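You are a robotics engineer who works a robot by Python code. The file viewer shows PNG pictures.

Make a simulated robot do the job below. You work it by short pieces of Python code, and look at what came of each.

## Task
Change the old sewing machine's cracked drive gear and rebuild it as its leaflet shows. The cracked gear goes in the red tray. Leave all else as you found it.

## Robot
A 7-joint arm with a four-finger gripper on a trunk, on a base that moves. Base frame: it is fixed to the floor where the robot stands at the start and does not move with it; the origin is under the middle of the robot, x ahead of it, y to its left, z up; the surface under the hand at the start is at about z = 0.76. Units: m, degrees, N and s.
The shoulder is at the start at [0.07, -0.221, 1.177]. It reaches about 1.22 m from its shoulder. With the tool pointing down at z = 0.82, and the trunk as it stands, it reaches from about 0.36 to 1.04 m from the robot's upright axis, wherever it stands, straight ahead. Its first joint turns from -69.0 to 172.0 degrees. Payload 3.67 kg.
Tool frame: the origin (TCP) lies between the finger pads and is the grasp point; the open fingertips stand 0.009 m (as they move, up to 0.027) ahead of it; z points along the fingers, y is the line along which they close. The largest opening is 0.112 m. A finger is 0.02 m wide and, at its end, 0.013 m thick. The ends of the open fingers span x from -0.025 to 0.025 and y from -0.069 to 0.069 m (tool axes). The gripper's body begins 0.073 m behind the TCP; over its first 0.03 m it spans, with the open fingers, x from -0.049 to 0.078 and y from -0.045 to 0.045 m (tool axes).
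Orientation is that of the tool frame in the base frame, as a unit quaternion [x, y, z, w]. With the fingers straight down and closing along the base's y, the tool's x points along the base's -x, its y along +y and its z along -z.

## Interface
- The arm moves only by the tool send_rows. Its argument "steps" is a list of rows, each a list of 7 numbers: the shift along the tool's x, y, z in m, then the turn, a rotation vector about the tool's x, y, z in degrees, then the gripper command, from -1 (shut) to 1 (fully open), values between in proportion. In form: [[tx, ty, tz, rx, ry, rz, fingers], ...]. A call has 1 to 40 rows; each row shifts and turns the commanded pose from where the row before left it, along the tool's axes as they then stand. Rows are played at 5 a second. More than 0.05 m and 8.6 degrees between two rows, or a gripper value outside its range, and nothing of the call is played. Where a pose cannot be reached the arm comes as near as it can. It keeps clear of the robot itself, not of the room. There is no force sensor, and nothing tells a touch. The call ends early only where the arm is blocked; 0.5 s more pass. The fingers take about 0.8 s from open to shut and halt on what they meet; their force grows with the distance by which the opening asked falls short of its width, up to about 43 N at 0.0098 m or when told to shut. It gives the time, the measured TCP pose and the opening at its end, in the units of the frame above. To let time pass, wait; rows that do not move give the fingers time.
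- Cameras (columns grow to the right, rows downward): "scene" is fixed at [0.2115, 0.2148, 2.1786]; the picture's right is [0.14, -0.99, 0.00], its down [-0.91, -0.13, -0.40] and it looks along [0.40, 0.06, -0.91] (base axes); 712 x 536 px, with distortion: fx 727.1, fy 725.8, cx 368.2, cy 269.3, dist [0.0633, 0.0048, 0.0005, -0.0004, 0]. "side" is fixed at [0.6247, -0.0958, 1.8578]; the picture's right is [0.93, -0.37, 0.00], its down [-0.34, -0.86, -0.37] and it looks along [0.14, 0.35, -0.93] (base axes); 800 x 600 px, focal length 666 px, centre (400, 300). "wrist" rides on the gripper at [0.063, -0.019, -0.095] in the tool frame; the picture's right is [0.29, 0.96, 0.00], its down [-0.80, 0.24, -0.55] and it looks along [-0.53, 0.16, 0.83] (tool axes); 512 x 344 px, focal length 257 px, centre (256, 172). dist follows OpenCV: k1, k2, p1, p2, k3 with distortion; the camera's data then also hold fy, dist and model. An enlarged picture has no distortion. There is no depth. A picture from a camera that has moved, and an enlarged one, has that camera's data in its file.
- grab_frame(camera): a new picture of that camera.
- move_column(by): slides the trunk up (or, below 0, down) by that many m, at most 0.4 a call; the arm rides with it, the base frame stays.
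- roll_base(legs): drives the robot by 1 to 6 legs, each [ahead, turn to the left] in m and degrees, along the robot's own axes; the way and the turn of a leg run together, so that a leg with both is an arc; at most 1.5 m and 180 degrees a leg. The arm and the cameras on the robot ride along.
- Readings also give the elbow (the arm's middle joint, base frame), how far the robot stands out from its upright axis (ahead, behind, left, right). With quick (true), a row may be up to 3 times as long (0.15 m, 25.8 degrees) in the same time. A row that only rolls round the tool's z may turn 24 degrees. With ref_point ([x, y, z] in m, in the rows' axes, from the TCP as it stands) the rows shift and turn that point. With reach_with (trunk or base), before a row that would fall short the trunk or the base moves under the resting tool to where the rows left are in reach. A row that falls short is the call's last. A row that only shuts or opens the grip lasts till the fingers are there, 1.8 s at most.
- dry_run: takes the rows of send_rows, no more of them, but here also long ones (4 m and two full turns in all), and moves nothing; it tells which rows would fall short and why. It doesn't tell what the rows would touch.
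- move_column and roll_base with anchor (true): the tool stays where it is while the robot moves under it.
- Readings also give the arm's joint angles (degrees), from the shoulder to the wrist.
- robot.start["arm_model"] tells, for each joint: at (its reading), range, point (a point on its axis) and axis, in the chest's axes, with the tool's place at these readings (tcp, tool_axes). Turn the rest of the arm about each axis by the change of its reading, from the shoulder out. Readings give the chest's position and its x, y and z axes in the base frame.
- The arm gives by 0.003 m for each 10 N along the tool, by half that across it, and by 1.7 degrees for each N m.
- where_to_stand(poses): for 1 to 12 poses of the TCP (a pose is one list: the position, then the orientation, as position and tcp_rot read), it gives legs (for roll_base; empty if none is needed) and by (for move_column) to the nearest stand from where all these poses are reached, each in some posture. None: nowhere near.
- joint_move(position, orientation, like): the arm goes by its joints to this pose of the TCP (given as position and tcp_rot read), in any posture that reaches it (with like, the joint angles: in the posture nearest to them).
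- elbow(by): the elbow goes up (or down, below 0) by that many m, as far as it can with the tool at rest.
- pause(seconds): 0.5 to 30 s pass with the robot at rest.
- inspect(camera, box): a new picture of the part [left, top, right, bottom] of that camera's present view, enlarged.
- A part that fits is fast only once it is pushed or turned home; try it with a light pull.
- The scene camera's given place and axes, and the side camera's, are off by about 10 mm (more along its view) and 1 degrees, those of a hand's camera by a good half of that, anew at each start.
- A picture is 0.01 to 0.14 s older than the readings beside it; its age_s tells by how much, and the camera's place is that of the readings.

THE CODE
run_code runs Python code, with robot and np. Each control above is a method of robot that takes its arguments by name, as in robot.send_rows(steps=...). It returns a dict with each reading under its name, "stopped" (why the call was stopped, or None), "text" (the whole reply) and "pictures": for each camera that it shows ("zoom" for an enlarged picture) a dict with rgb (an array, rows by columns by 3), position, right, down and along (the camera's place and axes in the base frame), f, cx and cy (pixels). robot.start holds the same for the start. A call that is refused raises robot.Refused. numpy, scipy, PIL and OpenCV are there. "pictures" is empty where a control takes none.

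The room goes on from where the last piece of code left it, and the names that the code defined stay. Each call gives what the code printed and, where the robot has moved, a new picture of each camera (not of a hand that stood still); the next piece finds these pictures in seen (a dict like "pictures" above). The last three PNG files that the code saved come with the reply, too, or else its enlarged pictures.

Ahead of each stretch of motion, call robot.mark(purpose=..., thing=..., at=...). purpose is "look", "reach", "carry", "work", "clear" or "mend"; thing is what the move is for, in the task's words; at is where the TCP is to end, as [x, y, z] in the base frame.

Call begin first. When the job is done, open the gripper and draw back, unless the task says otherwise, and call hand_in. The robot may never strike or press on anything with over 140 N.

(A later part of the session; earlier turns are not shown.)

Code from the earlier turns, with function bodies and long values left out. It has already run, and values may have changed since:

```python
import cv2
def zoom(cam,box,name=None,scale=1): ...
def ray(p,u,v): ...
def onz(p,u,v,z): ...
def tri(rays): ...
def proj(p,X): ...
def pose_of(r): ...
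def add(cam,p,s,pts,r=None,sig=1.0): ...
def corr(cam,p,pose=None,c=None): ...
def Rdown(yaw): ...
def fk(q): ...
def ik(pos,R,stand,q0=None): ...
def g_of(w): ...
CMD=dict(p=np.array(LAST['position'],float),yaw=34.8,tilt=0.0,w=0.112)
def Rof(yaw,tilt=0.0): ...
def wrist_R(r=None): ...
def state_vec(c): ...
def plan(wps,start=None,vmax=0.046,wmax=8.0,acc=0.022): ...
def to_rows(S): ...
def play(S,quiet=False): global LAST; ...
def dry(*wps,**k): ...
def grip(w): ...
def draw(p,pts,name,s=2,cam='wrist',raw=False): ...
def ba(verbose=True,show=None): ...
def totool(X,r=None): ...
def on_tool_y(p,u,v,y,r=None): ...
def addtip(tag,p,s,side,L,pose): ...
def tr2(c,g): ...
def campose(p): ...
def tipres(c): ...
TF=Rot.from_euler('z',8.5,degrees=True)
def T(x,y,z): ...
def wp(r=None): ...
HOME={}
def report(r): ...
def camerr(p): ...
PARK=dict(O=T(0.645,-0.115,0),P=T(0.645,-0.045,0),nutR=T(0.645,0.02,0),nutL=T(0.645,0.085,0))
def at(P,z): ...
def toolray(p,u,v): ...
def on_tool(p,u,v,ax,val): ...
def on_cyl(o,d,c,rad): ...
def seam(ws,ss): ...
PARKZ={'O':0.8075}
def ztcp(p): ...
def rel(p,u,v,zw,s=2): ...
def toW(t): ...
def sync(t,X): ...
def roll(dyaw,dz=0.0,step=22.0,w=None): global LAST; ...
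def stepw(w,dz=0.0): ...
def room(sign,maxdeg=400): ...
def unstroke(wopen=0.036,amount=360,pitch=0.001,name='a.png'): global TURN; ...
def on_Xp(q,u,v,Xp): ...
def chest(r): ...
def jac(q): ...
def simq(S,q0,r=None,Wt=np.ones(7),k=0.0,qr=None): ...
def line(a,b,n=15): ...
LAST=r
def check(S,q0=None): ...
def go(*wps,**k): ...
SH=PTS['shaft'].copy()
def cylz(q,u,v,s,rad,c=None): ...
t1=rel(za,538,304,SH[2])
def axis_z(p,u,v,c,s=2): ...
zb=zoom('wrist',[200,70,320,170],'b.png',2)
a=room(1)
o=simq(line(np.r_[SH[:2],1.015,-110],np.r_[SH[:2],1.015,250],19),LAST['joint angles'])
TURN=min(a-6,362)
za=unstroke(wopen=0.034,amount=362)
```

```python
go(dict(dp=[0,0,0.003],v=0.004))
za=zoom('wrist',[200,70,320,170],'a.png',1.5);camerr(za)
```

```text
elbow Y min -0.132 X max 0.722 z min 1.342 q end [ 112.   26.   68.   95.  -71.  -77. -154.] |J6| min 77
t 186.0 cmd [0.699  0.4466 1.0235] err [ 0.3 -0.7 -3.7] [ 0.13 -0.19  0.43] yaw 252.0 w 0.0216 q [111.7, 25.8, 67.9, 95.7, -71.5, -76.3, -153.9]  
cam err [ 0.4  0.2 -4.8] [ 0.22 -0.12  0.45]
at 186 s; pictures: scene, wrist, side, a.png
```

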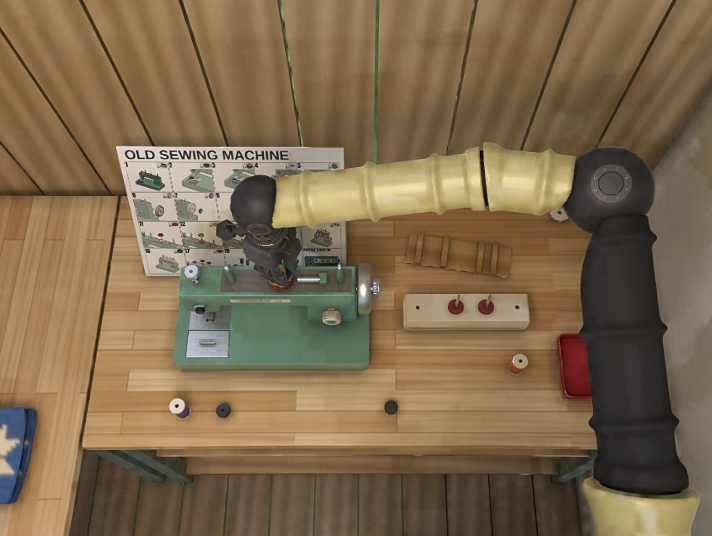

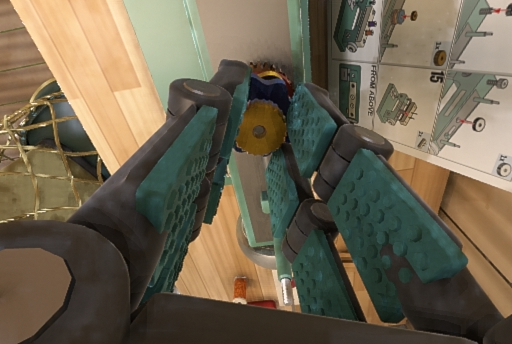

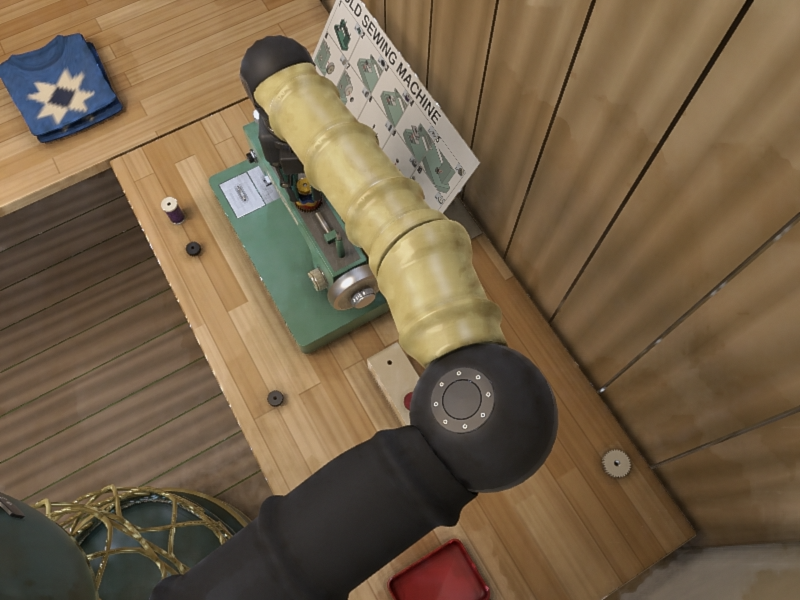

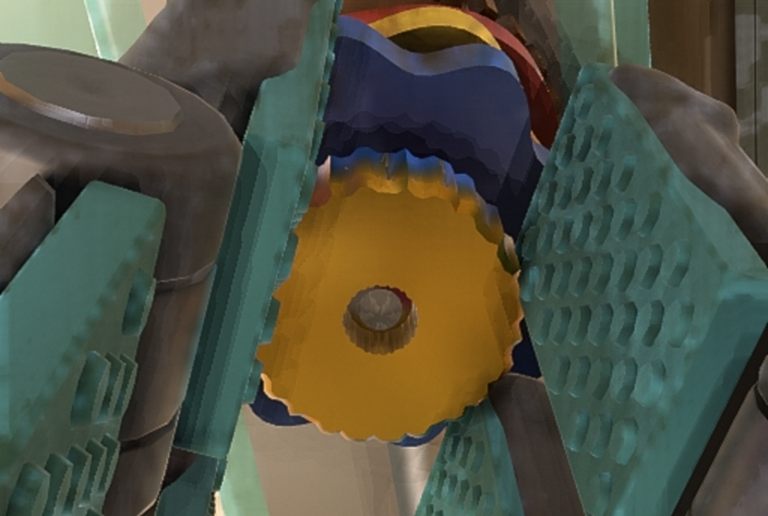

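```python
LAST=robot.pause(seconds=0.5);report(LAST)
za=zoom('wrist',[200,70,320,170],'a.png',1.5);camerr(za)
```

```text
t 186.5 cmd [0.699  0.4466 1.0235] err [ 0.3 -0.7 -3.7] [ 0.29 -0.21  0.43] yaw 252.0 w 0.0216 q [111.7, 25.8, 67.9, 95.7, -71.5, -76.3, -153.9]  
cam err [ 0.4  0.1 -4.8] [ 0.24 -0.11  0.45]
at 187 s; pictures: scene, wrist, side, a.png
```

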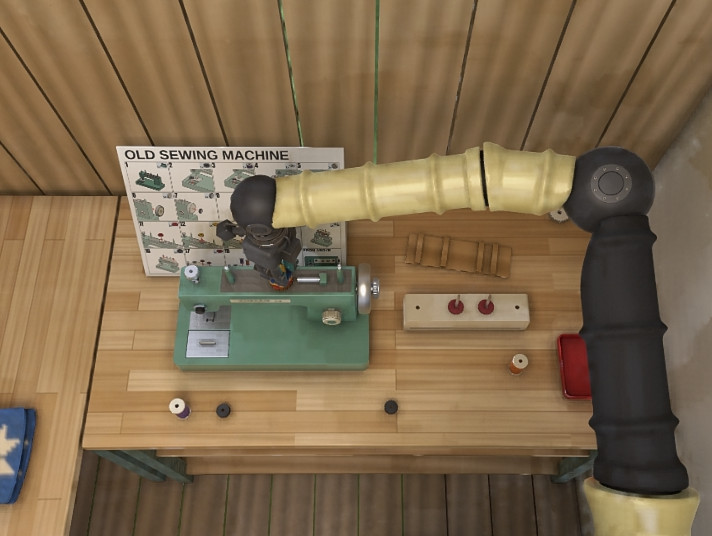

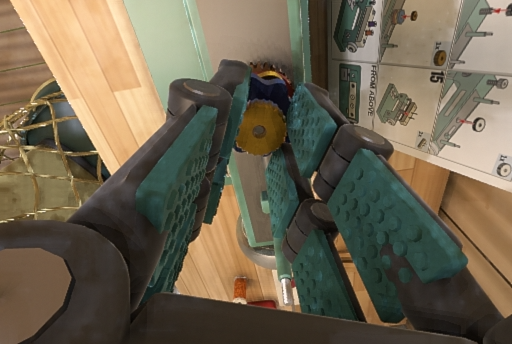

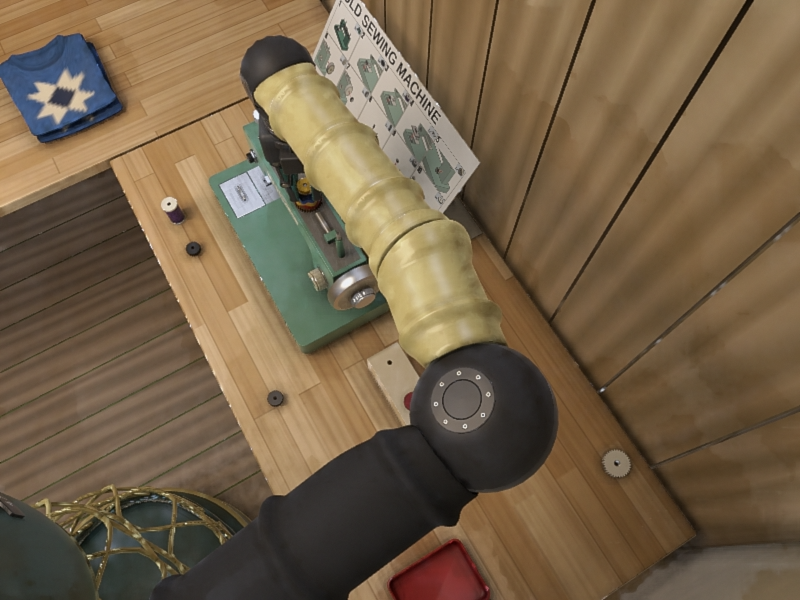

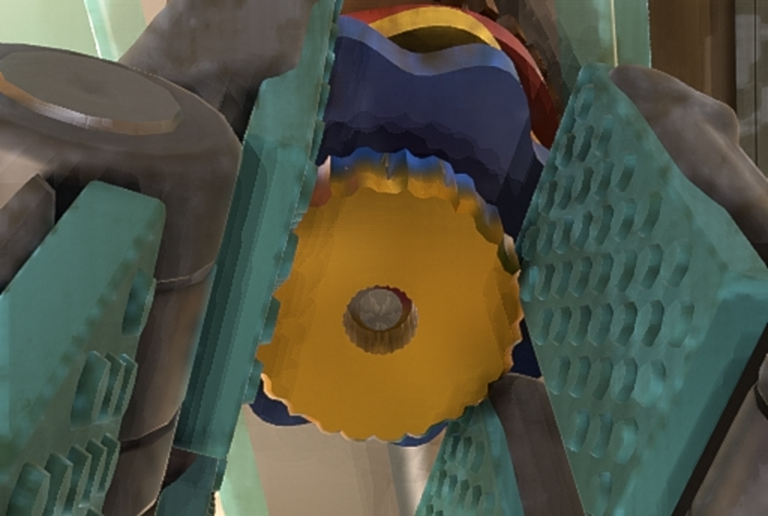

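```python
roll(14,dz=-0.003);TURN+=14
za=unstroke(wopen=0.034,amount=382)
```

```text
t 187.4 cmd [0.699  0.4466 1.0205] err [ 0.3 -0.6 -0.6] [-0.01 -0.16  0.27] yaw 266.0 w 0.0216 q [110.6, 26.1, 69.3, 95.5, -72.5, -77.4, -167.4]  
t 188.2 cmd [0.699  0.4466 1.018 ] err [ 1.4 -0.9 -0.6] [-0.01 -0.16  0.27] yaw 266.0 w 0.034 q [110.5, 26.1, 69.1, 95.5, -72.5, -77.3, -167.6]  
t 192.2 cmd [0.699  0.4466 1.018 ] err [ 1.4 -1.   0.7] [ 0.28 -0.23 -0.3 ] yaw -116.0 w 0.034 q [142.3, -12.8, 11.1, 95.7, 4.4, -44.6, 164.5]  
t 192.9 cmd [0.699  0.4466 1.018 ] err [ 0.5 -0.5  0.7] [ 0.28 -0.23 -0.15] yaw -116.0 w 0.0223 q [142.2, -12.7, 11.1, 95.7, 4.4, -44.5, 164.4]  
t 196.9 cmd [0.699  0.4466 1.0215] err [-0.2 -0.2 -0.3] [-0.08 -0.08  0.19] yaw 266.0 w 0.022 q [110.8, 26.0, 69.2, 95.3, -72.1, -77.6, -167.5]  
cam err [ 1.2 -0.1 -1.4] [-0.06 -0.02  0.07]
turned 1482 [0.7368, -0.0265, 1.3367]
at 197 s; pictures: scene, wrist, side, a.png
```

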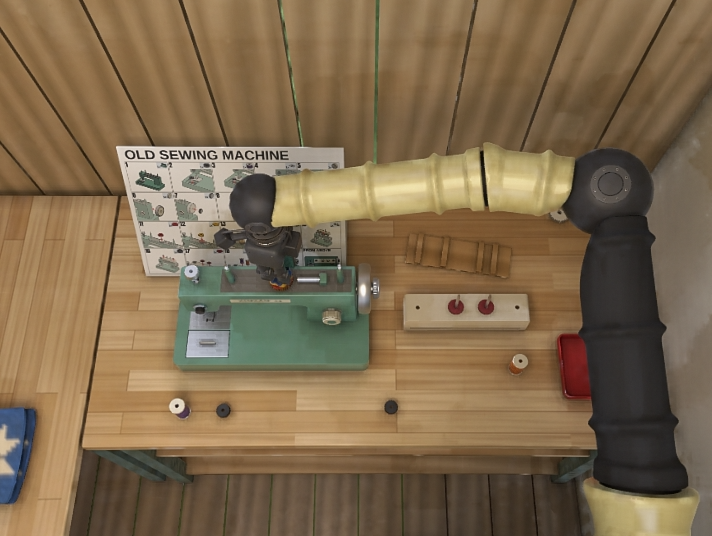

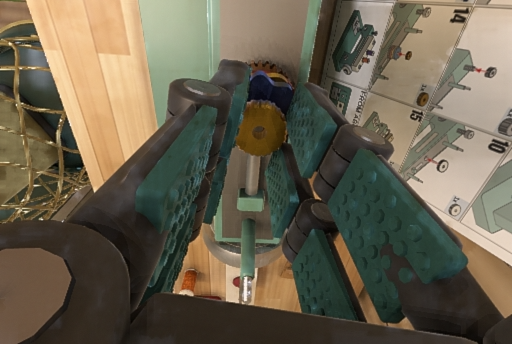

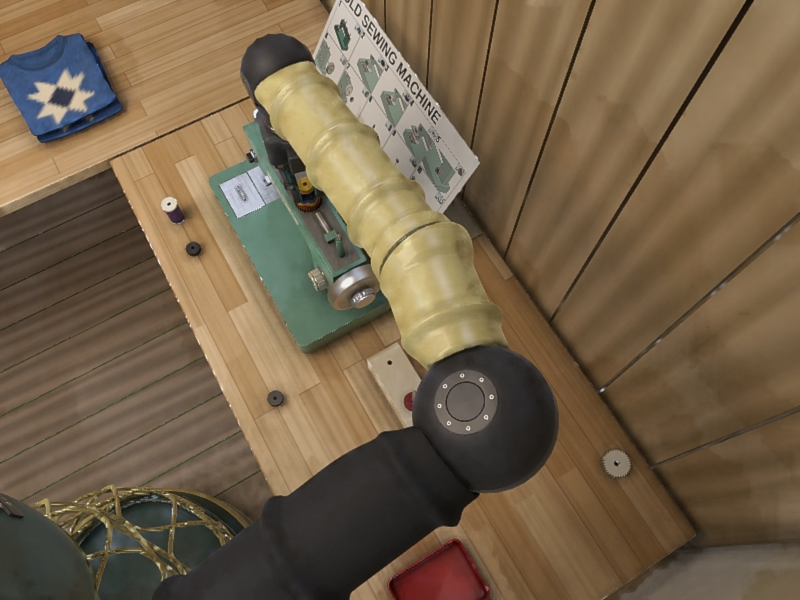

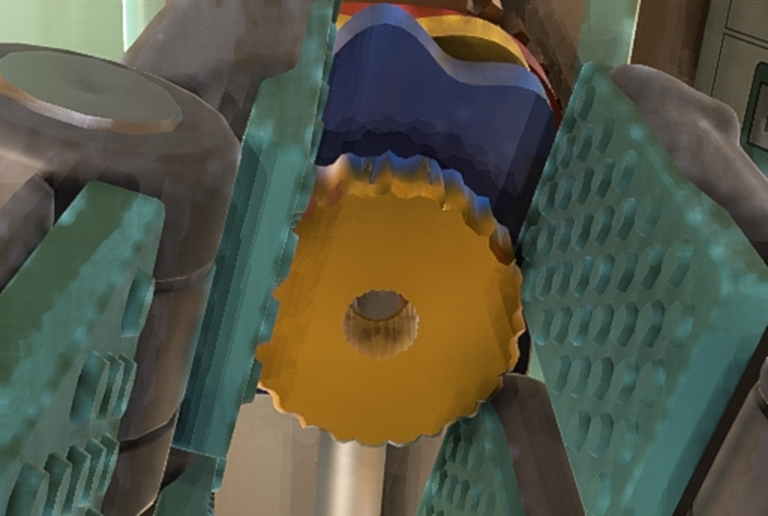

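```python
robot.mark(purpose='carry',thing='brass cam nut',at=list(at(PARK['brass'],0.79)))
go(dict(dp=[0,0,0.007],v=0.004))
assert LAST['position'][2]-CMD['p'][2]>-0.005
PARKZ['brass']=0.7895
W=[dict(z=1.065,yaw=255,r=0.015),dict(p=at(PARK['brass'],1.04),yaw=175,r=0.08),dict(p=at(PARK['brass'],0.812),yaw=98.5),dict(z=PARKZ['brass'],v=0.012)]
go(*W,wmax=8.4)
za=zoom('wrist',[200,70,320,170],'a.png',2);camerr(za);print(TF.inv().apply(LAST['elbow']))
zs3=zoom('scene',[255,252,310,298],'b.png',1.6)
zd=zoom('side',[270,150,350,230],'c.png',1.5)
```

```text
elbow Y min -0.134 X max 0.724 z min 1.336 q end [ 111.   26.   69.   95.  -72.  -78. -167.] |J6| min 78
t 197.7 cmd [0.699  0.4466 1.0285] err [ 1.5 -1.4  0.2] [-0.25 -0.07 -0.13] yaw 266.0 w 0.022 q [110.6, 26.3, 70.1, 95.2, -72.3, -78.6, -167.3]  
elbow Y min -0.228 X max 0.724 z min 1.335 q end [113.  22.  41. 126. -94. -46.  32.] |J6| min 46
t 203.0 cmd [0.5292 0.2813 0.7895] err [ 1.8 -2.2  1.1] [ 0.1  -0.24  0.1 ] yaw 98.5 w 0.022 q [113.0, 23.0, 41.9, 126.6, -94.9, -47.1, 32.4]  
cam err [ 0.6 -2.3 -0. ] [ 0.05 -0.21  0.04]
[ 0.7203 -0.114   1.3424]
at 203 s; pictures: scene, wrist, side, a.png, b.png, c.png
```

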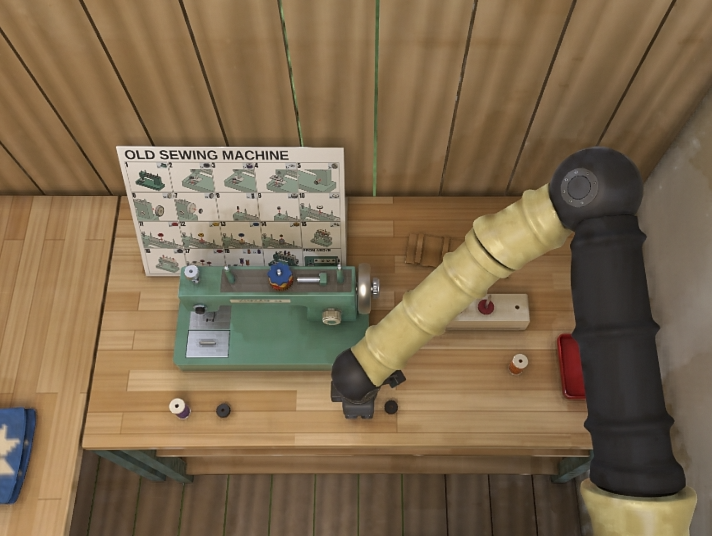

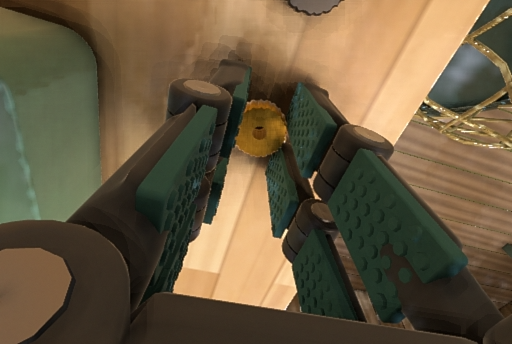

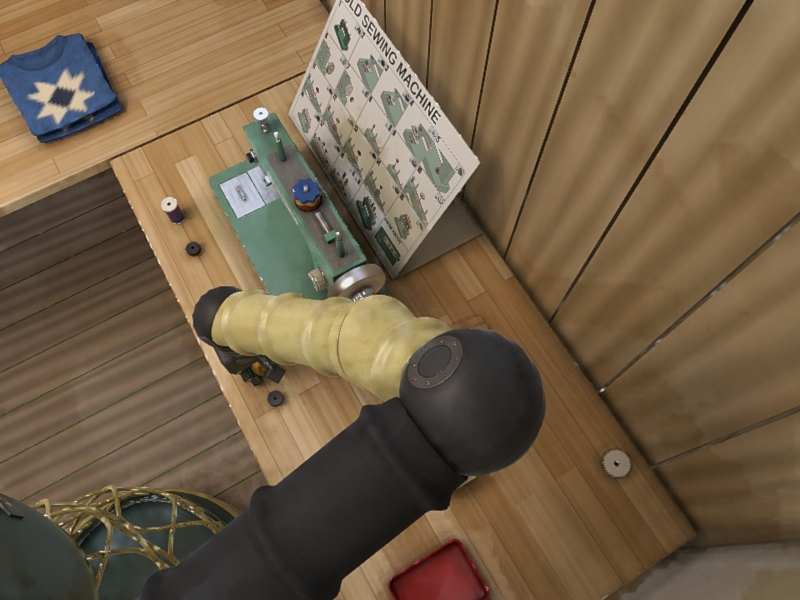

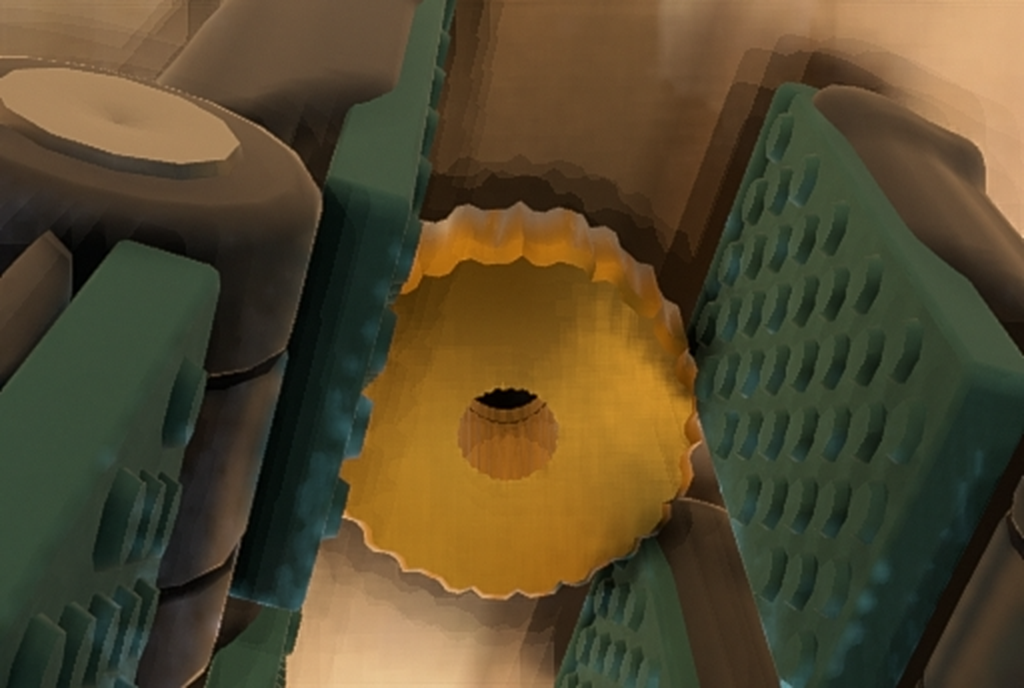

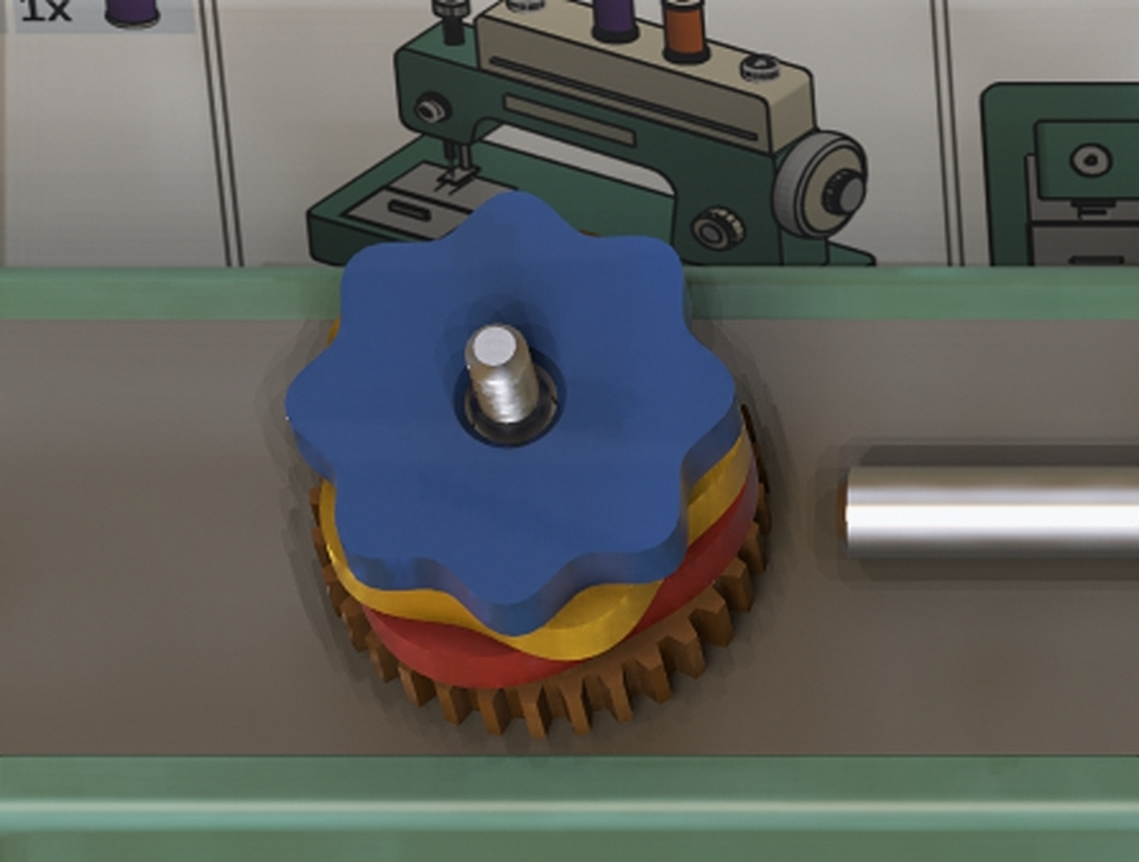

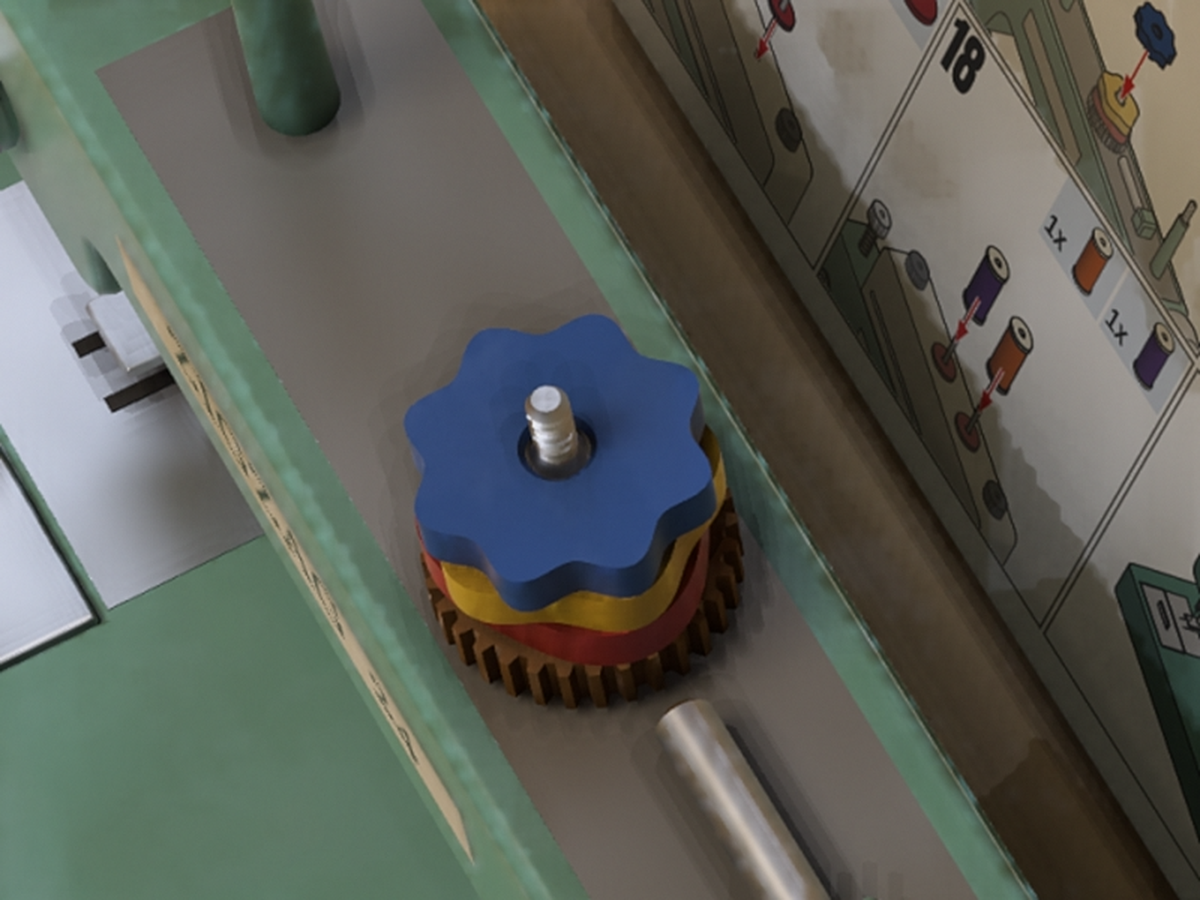

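```python
q3=corr('scene',zs3)
for uv in ((520,192),(510,605),(286,405),(735,390)):
    d=onz(q3,uv[0]/1.6,uv[1]/1.6,0.9855)-SH;print(np.degrees(np.arctan2(d[1],d[0])),np.hypot(d[0],d[1]))
print('bore',np.linalg.norm(onz(q3,455/1.6,396/1.6,0.9855)-onz(q3,566/1.6,396/1.6,0.9855)),onz(q3,510/1.6,396/1.6,0.9855))
robot.mark(purpose='clear',thing='brass cam nut',at=list(at(PARK['brass'],0.83)))
grip(0.038)
zb=zoom('wrist',[200,70,320,170],'b.png',2);camerr(zb)
YB=76.0
robot.mark(purpose='reach',thing='blue cam',at=list(at(SH,1.006)))
go(dict(z=0.87,r=0.025),dict(p=T(0.63,0.30,1.075),yaw=84,w=0.054,r=0.08),dict(p=at(SH,1.075),yaw=YB,r=0.025),dict(p=at(SH,1.035)))
za=zoom('wrist',[200,60,320,160],'a.png',2);camerr(za)
```

```text
7.853351251980046 0.02068990174512644
-168.46008891553913 0.021986831244445445
102.26014863451132 0.021024126577559026
-81.39372262648612 0.02153459150189071
bore 0.010527490732211198 [0.6985 0.4463 0.9855]
t 203.6 cmd [0.5292 0.2813 0.7895] err [ 2.2 -1.3  0. ] [ 0.1  -0.24  0.1 ] yaw 98.5 w 0.0377 q [113.0, 23.0, 41.8, 126.5, -94.8, -47.0, 32.4]  
cam err [ 1.8 -3.4  0.2] [ 0.06 -0.23  0.11]
elbow Y min -0.155 X max 0.720 z min 1.341 q end [123.  20.  54.  95. -59. -67.  17.] |J6| min 47
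t 206.3 cmd [0.699  0.4466 1.035 ] err [ 2.  -0.1 -1.6] [-0.07  0.09 -0.13] yaw 76.0 w 0.0541 q [122.3, 20.7, 54.0, 95.0, -59.5, -67.4, 17.2]  
cam err [ 1.2 -0.5 -2. ] [-0.08 -0.03 -0.07]
at 206 s; pictures: scene, wrist, side, b.png, a.png
```

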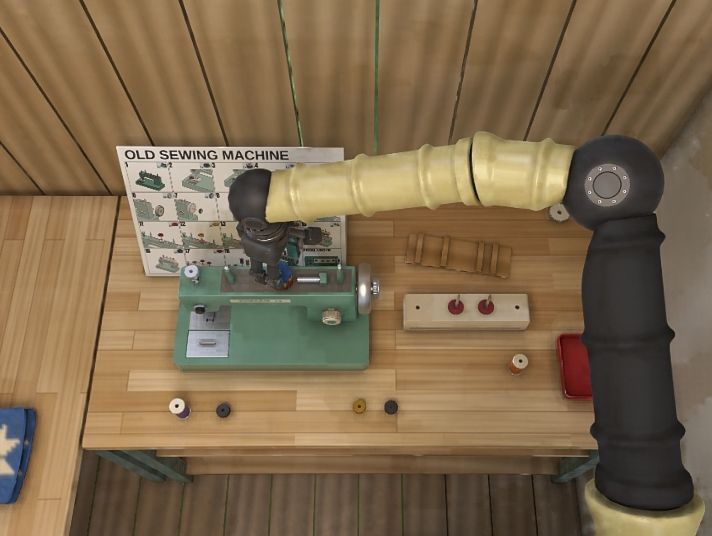

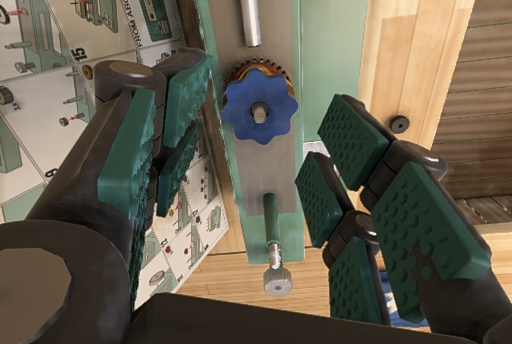

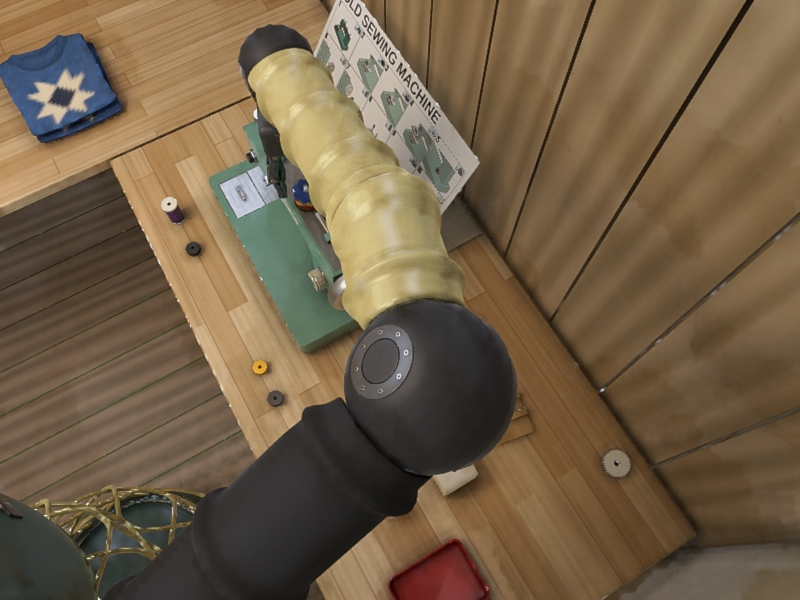

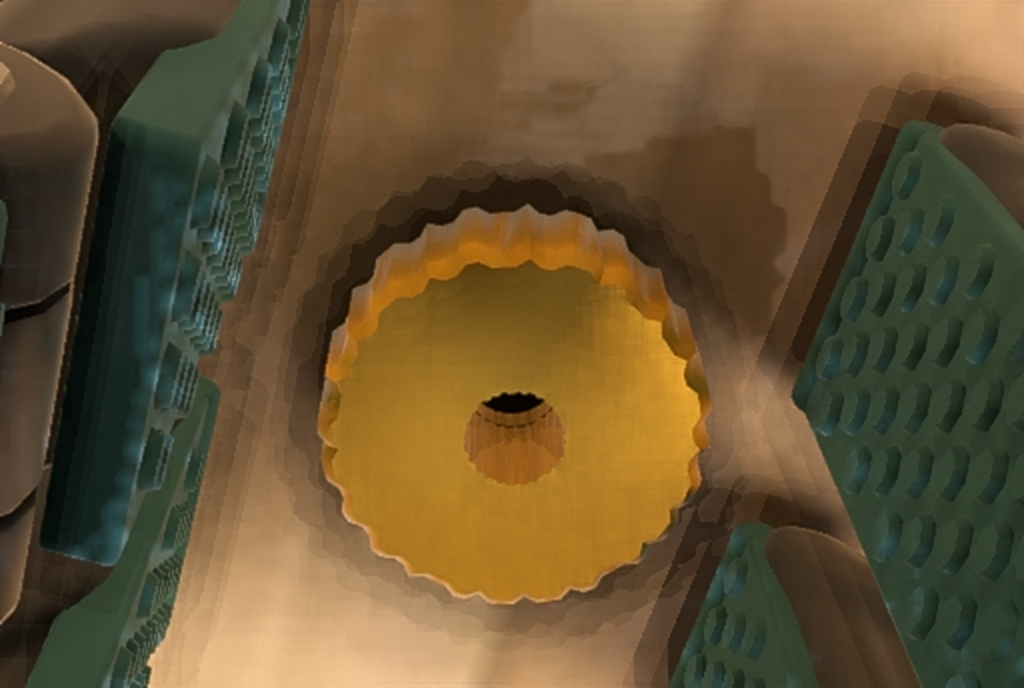

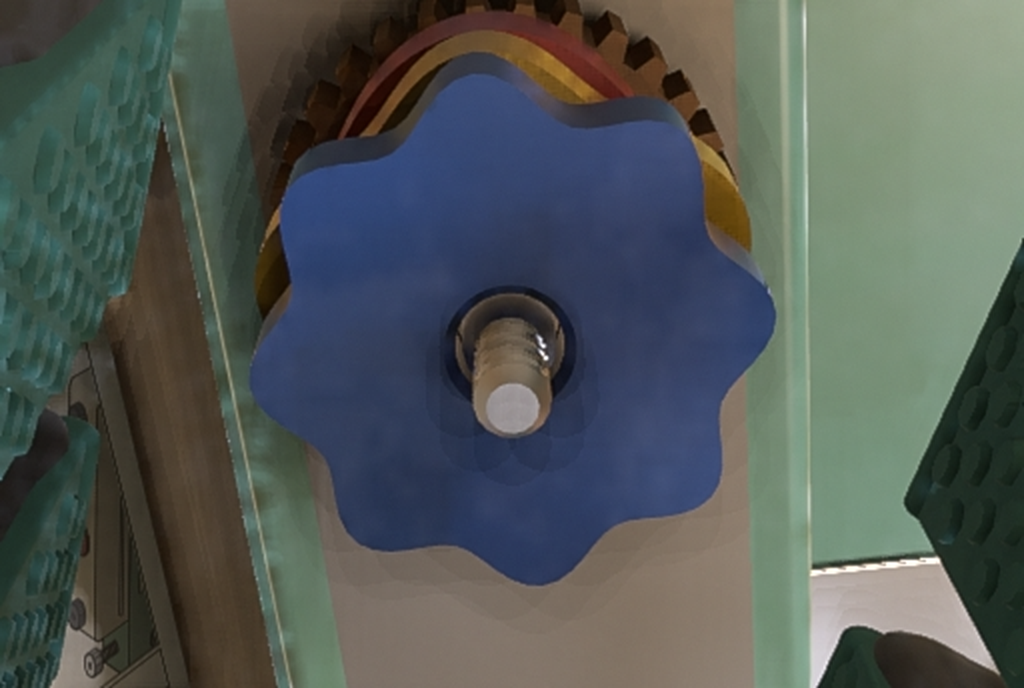

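```python
t1=rel(za,513,408,0.996);t2=rel(za,511,347,0.9855);print(t1,t2,ztcp(za))
A=[]
for uv in ((478,73),(776,315),(538,585),(250,378)):
    d=rel(za,*uv,0.9855)-t2;A.append(np.degrees(np.arctan2(d[1],d[0]))%45);print(A[-1],np.hypot(d[0],d[1]))
sync(t1,SH)
dy=-(np.mean(A)-22.5);print('yaw corr',dy)
YB=76+dy
HOME['blue']=at(SH,1.0063)
go(dict(p=HOME['blue'],yaw=YB,w=0.05,v=0.015))
grip(0.033)
zb=zoom('wrist',[200,70,320,170],'b.png',2);camerr(zb)
```

```text
[-0.0004  0.0008  0.0376] [0.0005 0.0006 0.0481] 1.0336346013129287
21.655098353580403 0.02079132792170942
21.776729985095415 0.02093172930555392
22.036565341524494 0.021275929162038434
21.892655105010817 0.02098913265337273
sync shift mm [ 0.7 -0.6  0. ]
yaw corr 0.6597378036972188
elbow Y min -0.107 X max 0.690 z min 1.413 q end [121.  20.  53.  95. -61. -65.  17.] |J6| min 65
t 207.5 cmd [0.699  0.4466 1.0063] err [ 0.4 -0.9  0. ] [-0.11 -0.23 -0.06] yaw 76.7 w 0.0495 q [120.9, 20.4, 53.1, 95.6, -61.1, -65.4, 17.4]  
t 208.1 cmd [0.699  0.4466 1.0063] err [ 0.6 -0.9  0.3] [-0.11 -0.23 -0.06] yaw 76.7 w 0.0387 q [120.9, 20.4, 53.1, 95.7, -61.1, -65.4, 17.4]  
cam err [-0.2 -1.  -1. ] [-0.07 -0.15 -0.05]
at 208 s; pictures: scene, wrist, side, b.png
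```

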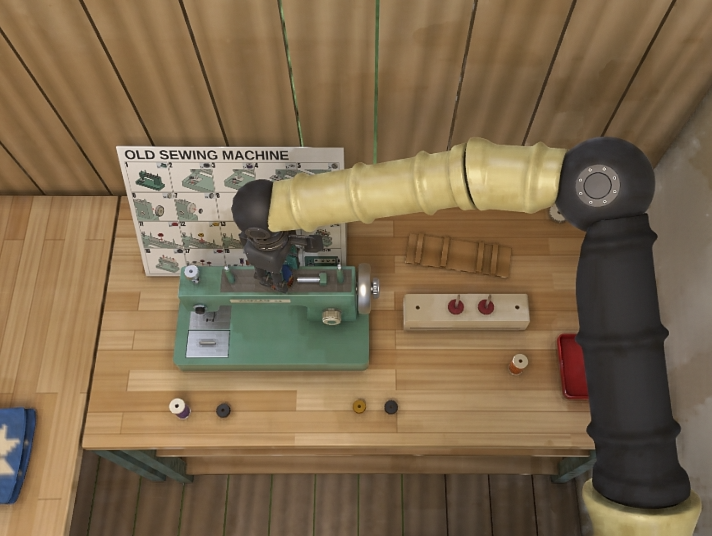

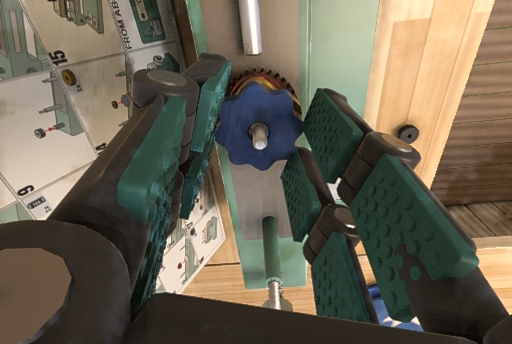

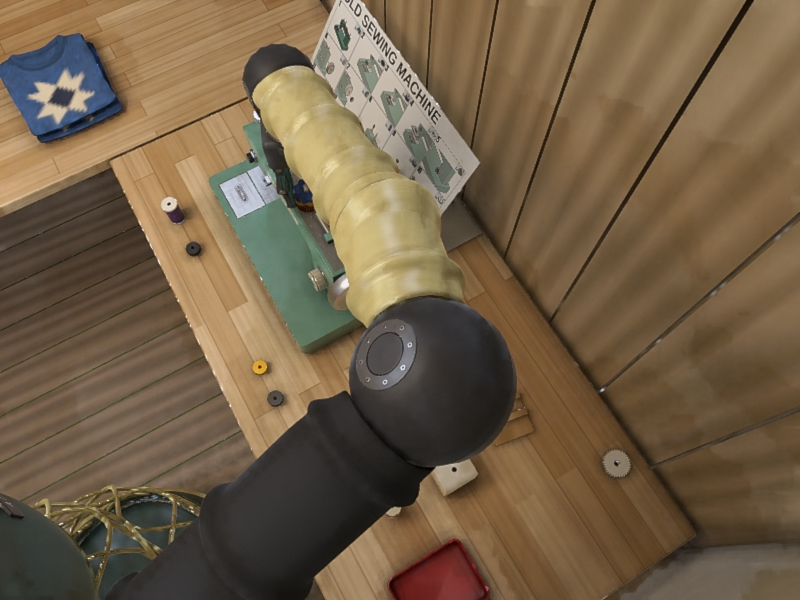

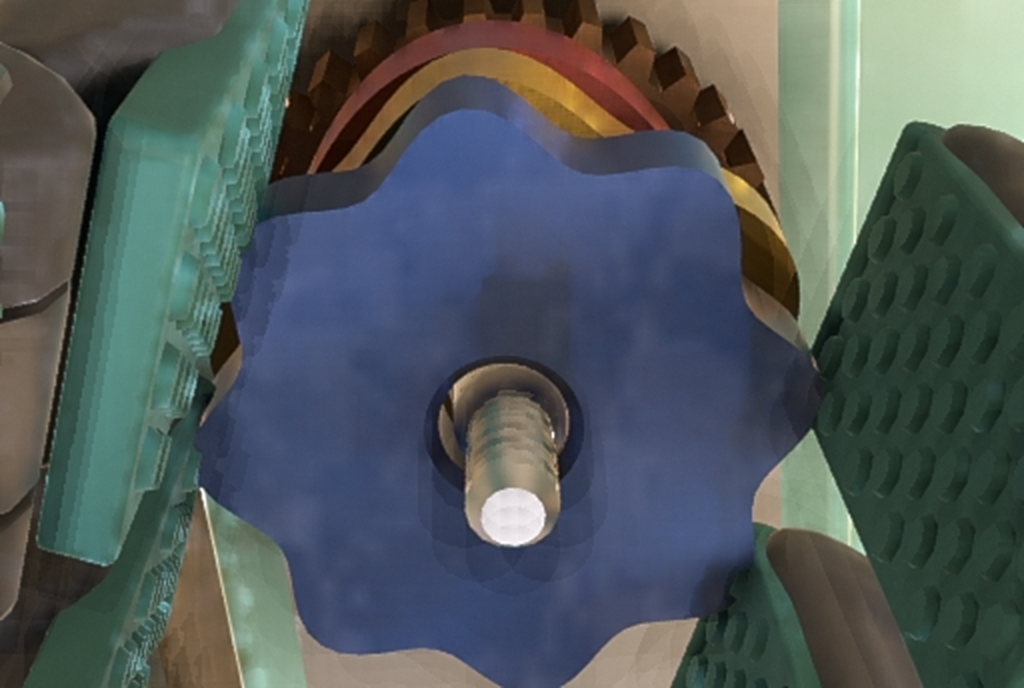

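```python
REF={'blue':zb}
YAW={'blue':YB};PARKZ['blue']=0.7888
def carry_out(name,zlift=1.04):
    robot.mark(purpose='carry',thing=name+' cam',at=list(at(PARK[name],PARKZ[name])))
    z0=CMD['p'][2]
    go(dict(z=z0+0.012,v=0.008),dict(z=zlift-0.01,v=0.02),dict(z=zlift+0.025,r=0.02),dict(p=at(PARK[name],zlift),r=0.09),dict(p=at(PARK[name],0.812)),dict(z=PARKZ[name],v=0.012))
carry_out('blue')
za=zoom('wrist',[200,70,320,170],'a.png',2);camerr(za)
zs3=zoom('scene',[255,252,310,298],'b.png',1.6)
zd=zoom('side',[270,150,350,230],'c.png',1.5)
```

```text
elbow Y min -0.105 X max 0.690 z min 1.354 q end [113.   2.  46. 105. -73. -45.  44.] |J6| min 45
t 211.5 cmd [0.5004 0.4742 0.7888] err [ 1.2 -0.5  0.5] [-0.11 -0.23 -0.15] yaw 76.7 w 0.0387 q [111.5, 2.5, 45.7, 104.9, -74.5, -44.9, 45.4]  
cam err [ 1.3 -0.8 -1.3] [-0.11 -0.24 -0.22]
at 211 s; pictures: scene, wrist, side, a.png, b.png, c.png
```

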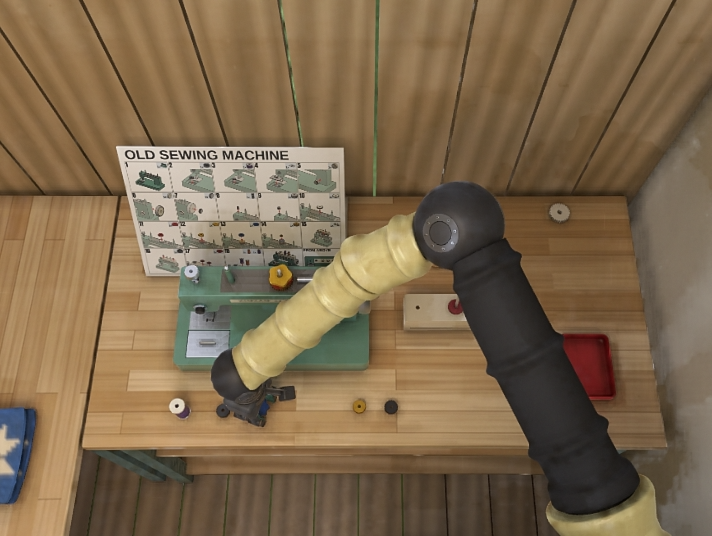

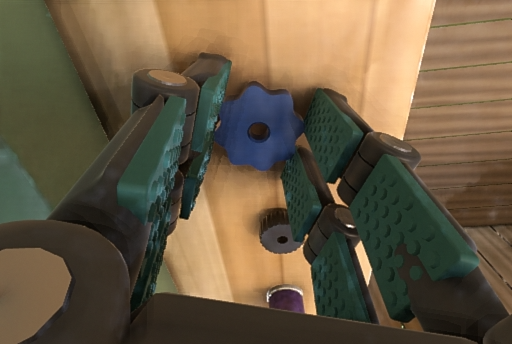

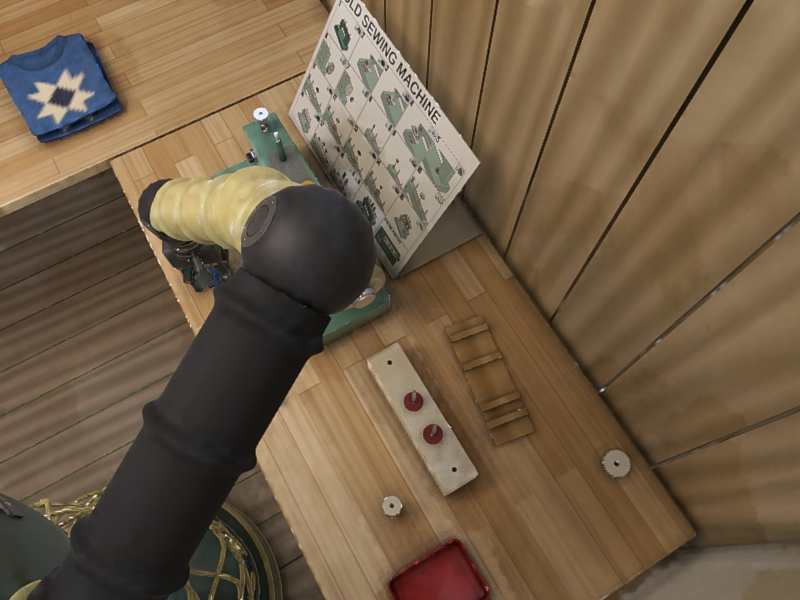

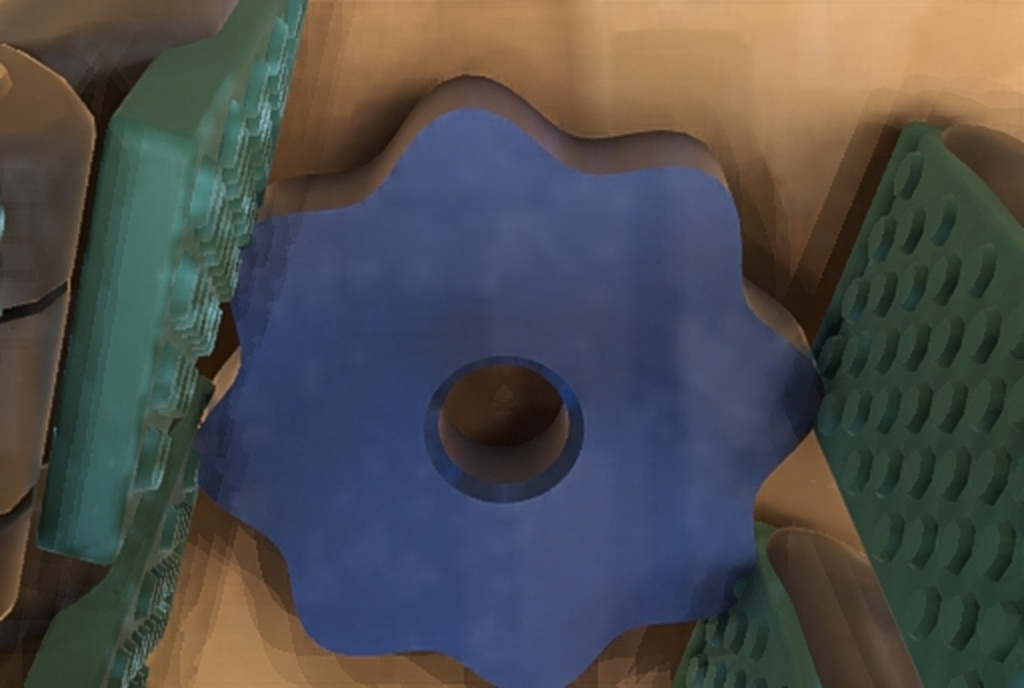

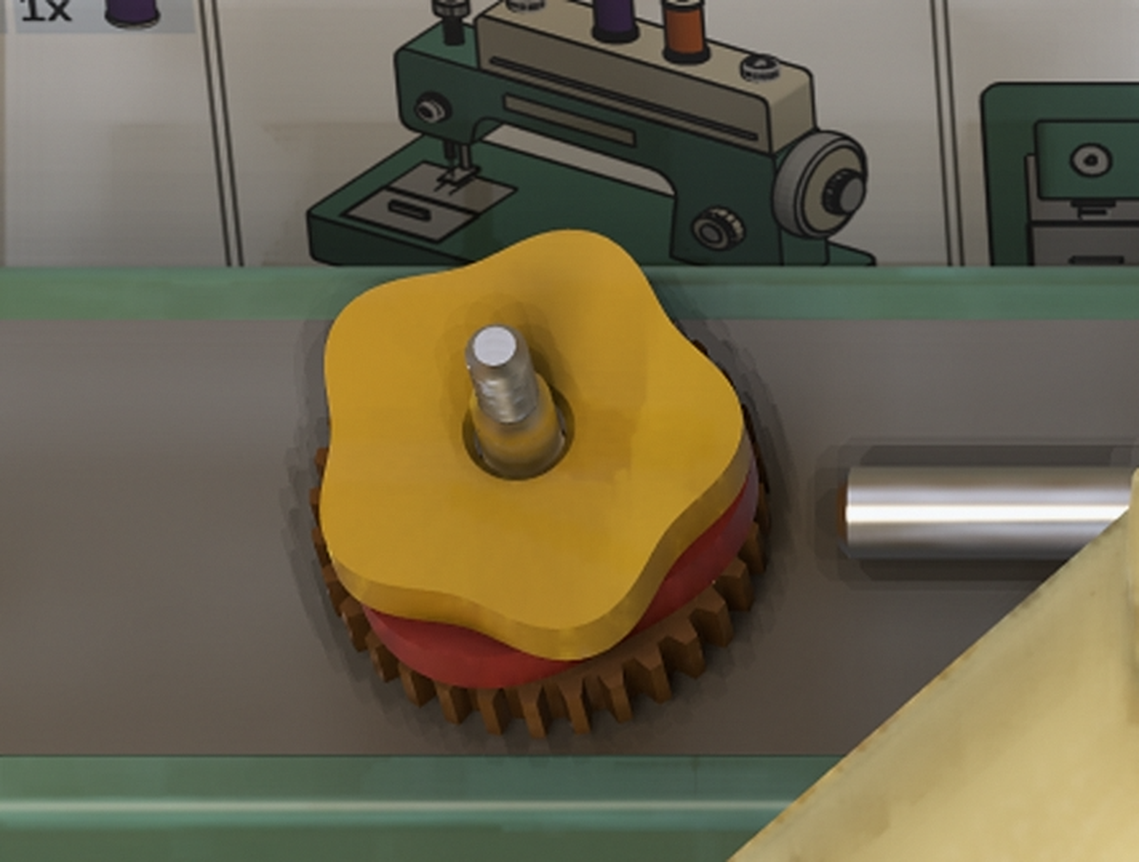

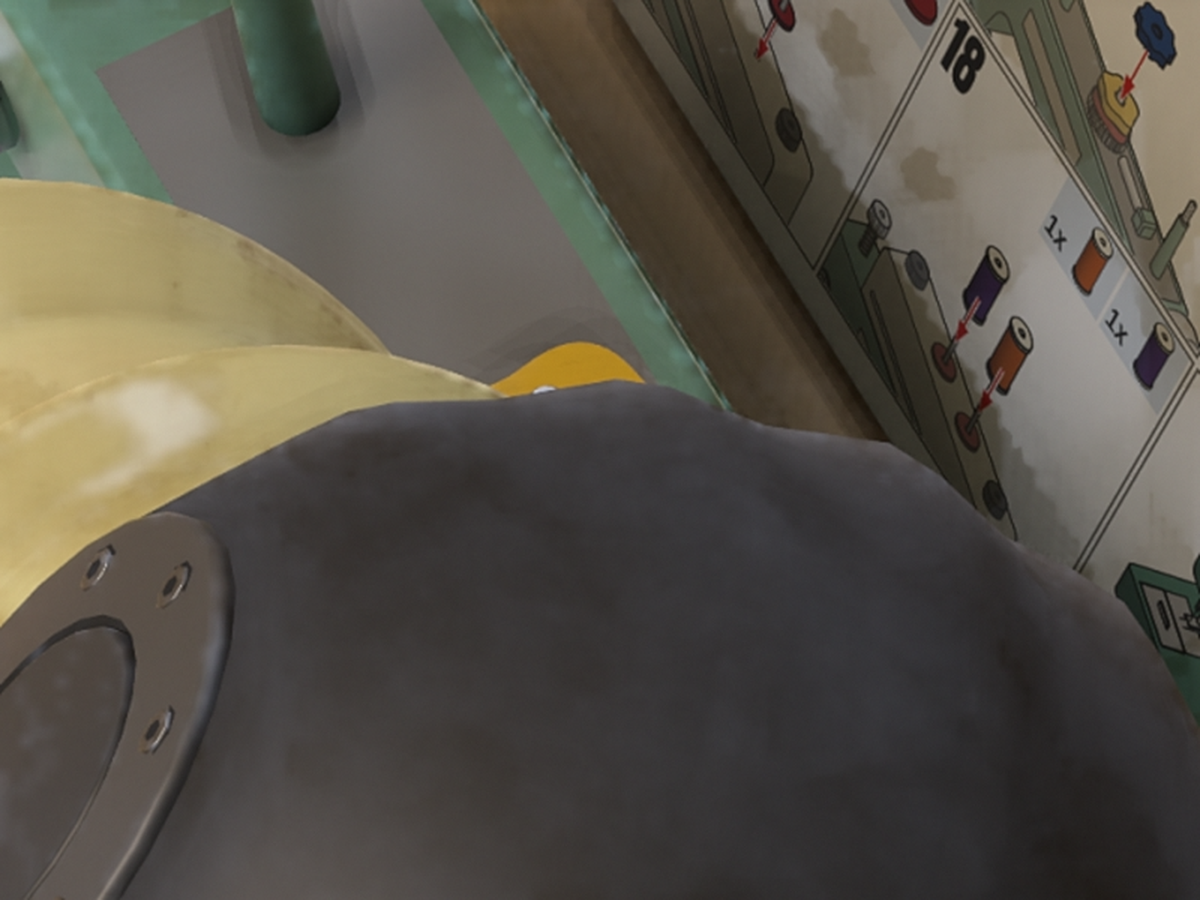

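```python
def release(name,w,thing=None):
    robot.mark(purpose='clear',thing=thing or name+' cam',at=list(at(CMD['p'],CMD['p'][2]+0.04)))
    grip(w)
    z=zoom('wrist',[200,70,320,170],'b.png',2);camerr(z);REF[name+'_parked']=(z,CMD['p'].copy());return z
def reach_stack(name,yaw,zh,zg,w=0.054):
    robot.mark(purpose='reach',thing=name,at=list(at(SH,zg)))
    y=TF.inv().apply(CMD['p'])[1]
    go(dict(z=0.87,r=0.025),dict(p=T(0.62,(y+0.338)/2,1.07),yaw=yaw,w=w,r=0.08),dict(p=at(SH,1.07),r=0.025),dict(p=at(SH,zh)))
    z=zoom('wrist',[200,60,320,160],'a.png',2);camerr(z);return z
def lobes(p,mask,zc,n,c):
    cs,_=cv2.findContours(mask.astype(np.uint8),cv2.RETR_EXTERNAL,cv2.CHAIN_APPROX_NONE);cn=max(cs,key=cv2.contourArea)[::4,0]
    P=np.array([rel(p,u+.5,v+.5,zc,1)[:2]-c[:2] for u,v in cn])
    return P
release('blue',0.052)
za=reach_stack('yellow cam',82,1.03,0.998)
```

```text
t 212.1 cmd [0.5004 0.4742 0.7888] err [ 1.  -1.1 -0.3] [-0.11 -0.23 -0.15] yaw 76.7 w 0.0521 q [111.5, 2.4, 45.7, 105.0, -74.6, -44.8, 45.5]  
cam err [-0.3 -1.1 -1.7] [ 0.01 -0.12 -0.19]
elbow Y min -0.111 X max 0.687 z min 1.344 q end [121.  21.  55.  95. -60. -67.  12.] |J6| min 45
t 215.1 cmd [0.699  0.4466 1.03  ] err [-1.7 -1.8 -1.3] [-0.09 -0.08 -0.11] yaw 82.0 w 0.0526 q [121.8, 21.0, 54.4, 95.6, -60.5, -67.3, 11.9]  
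cam err [ 0.  -3.4 -3.9] [-0.13 -0.18 -0.15]
at 215 s; pictures: scene, wrist, side, b.png, a.png
```

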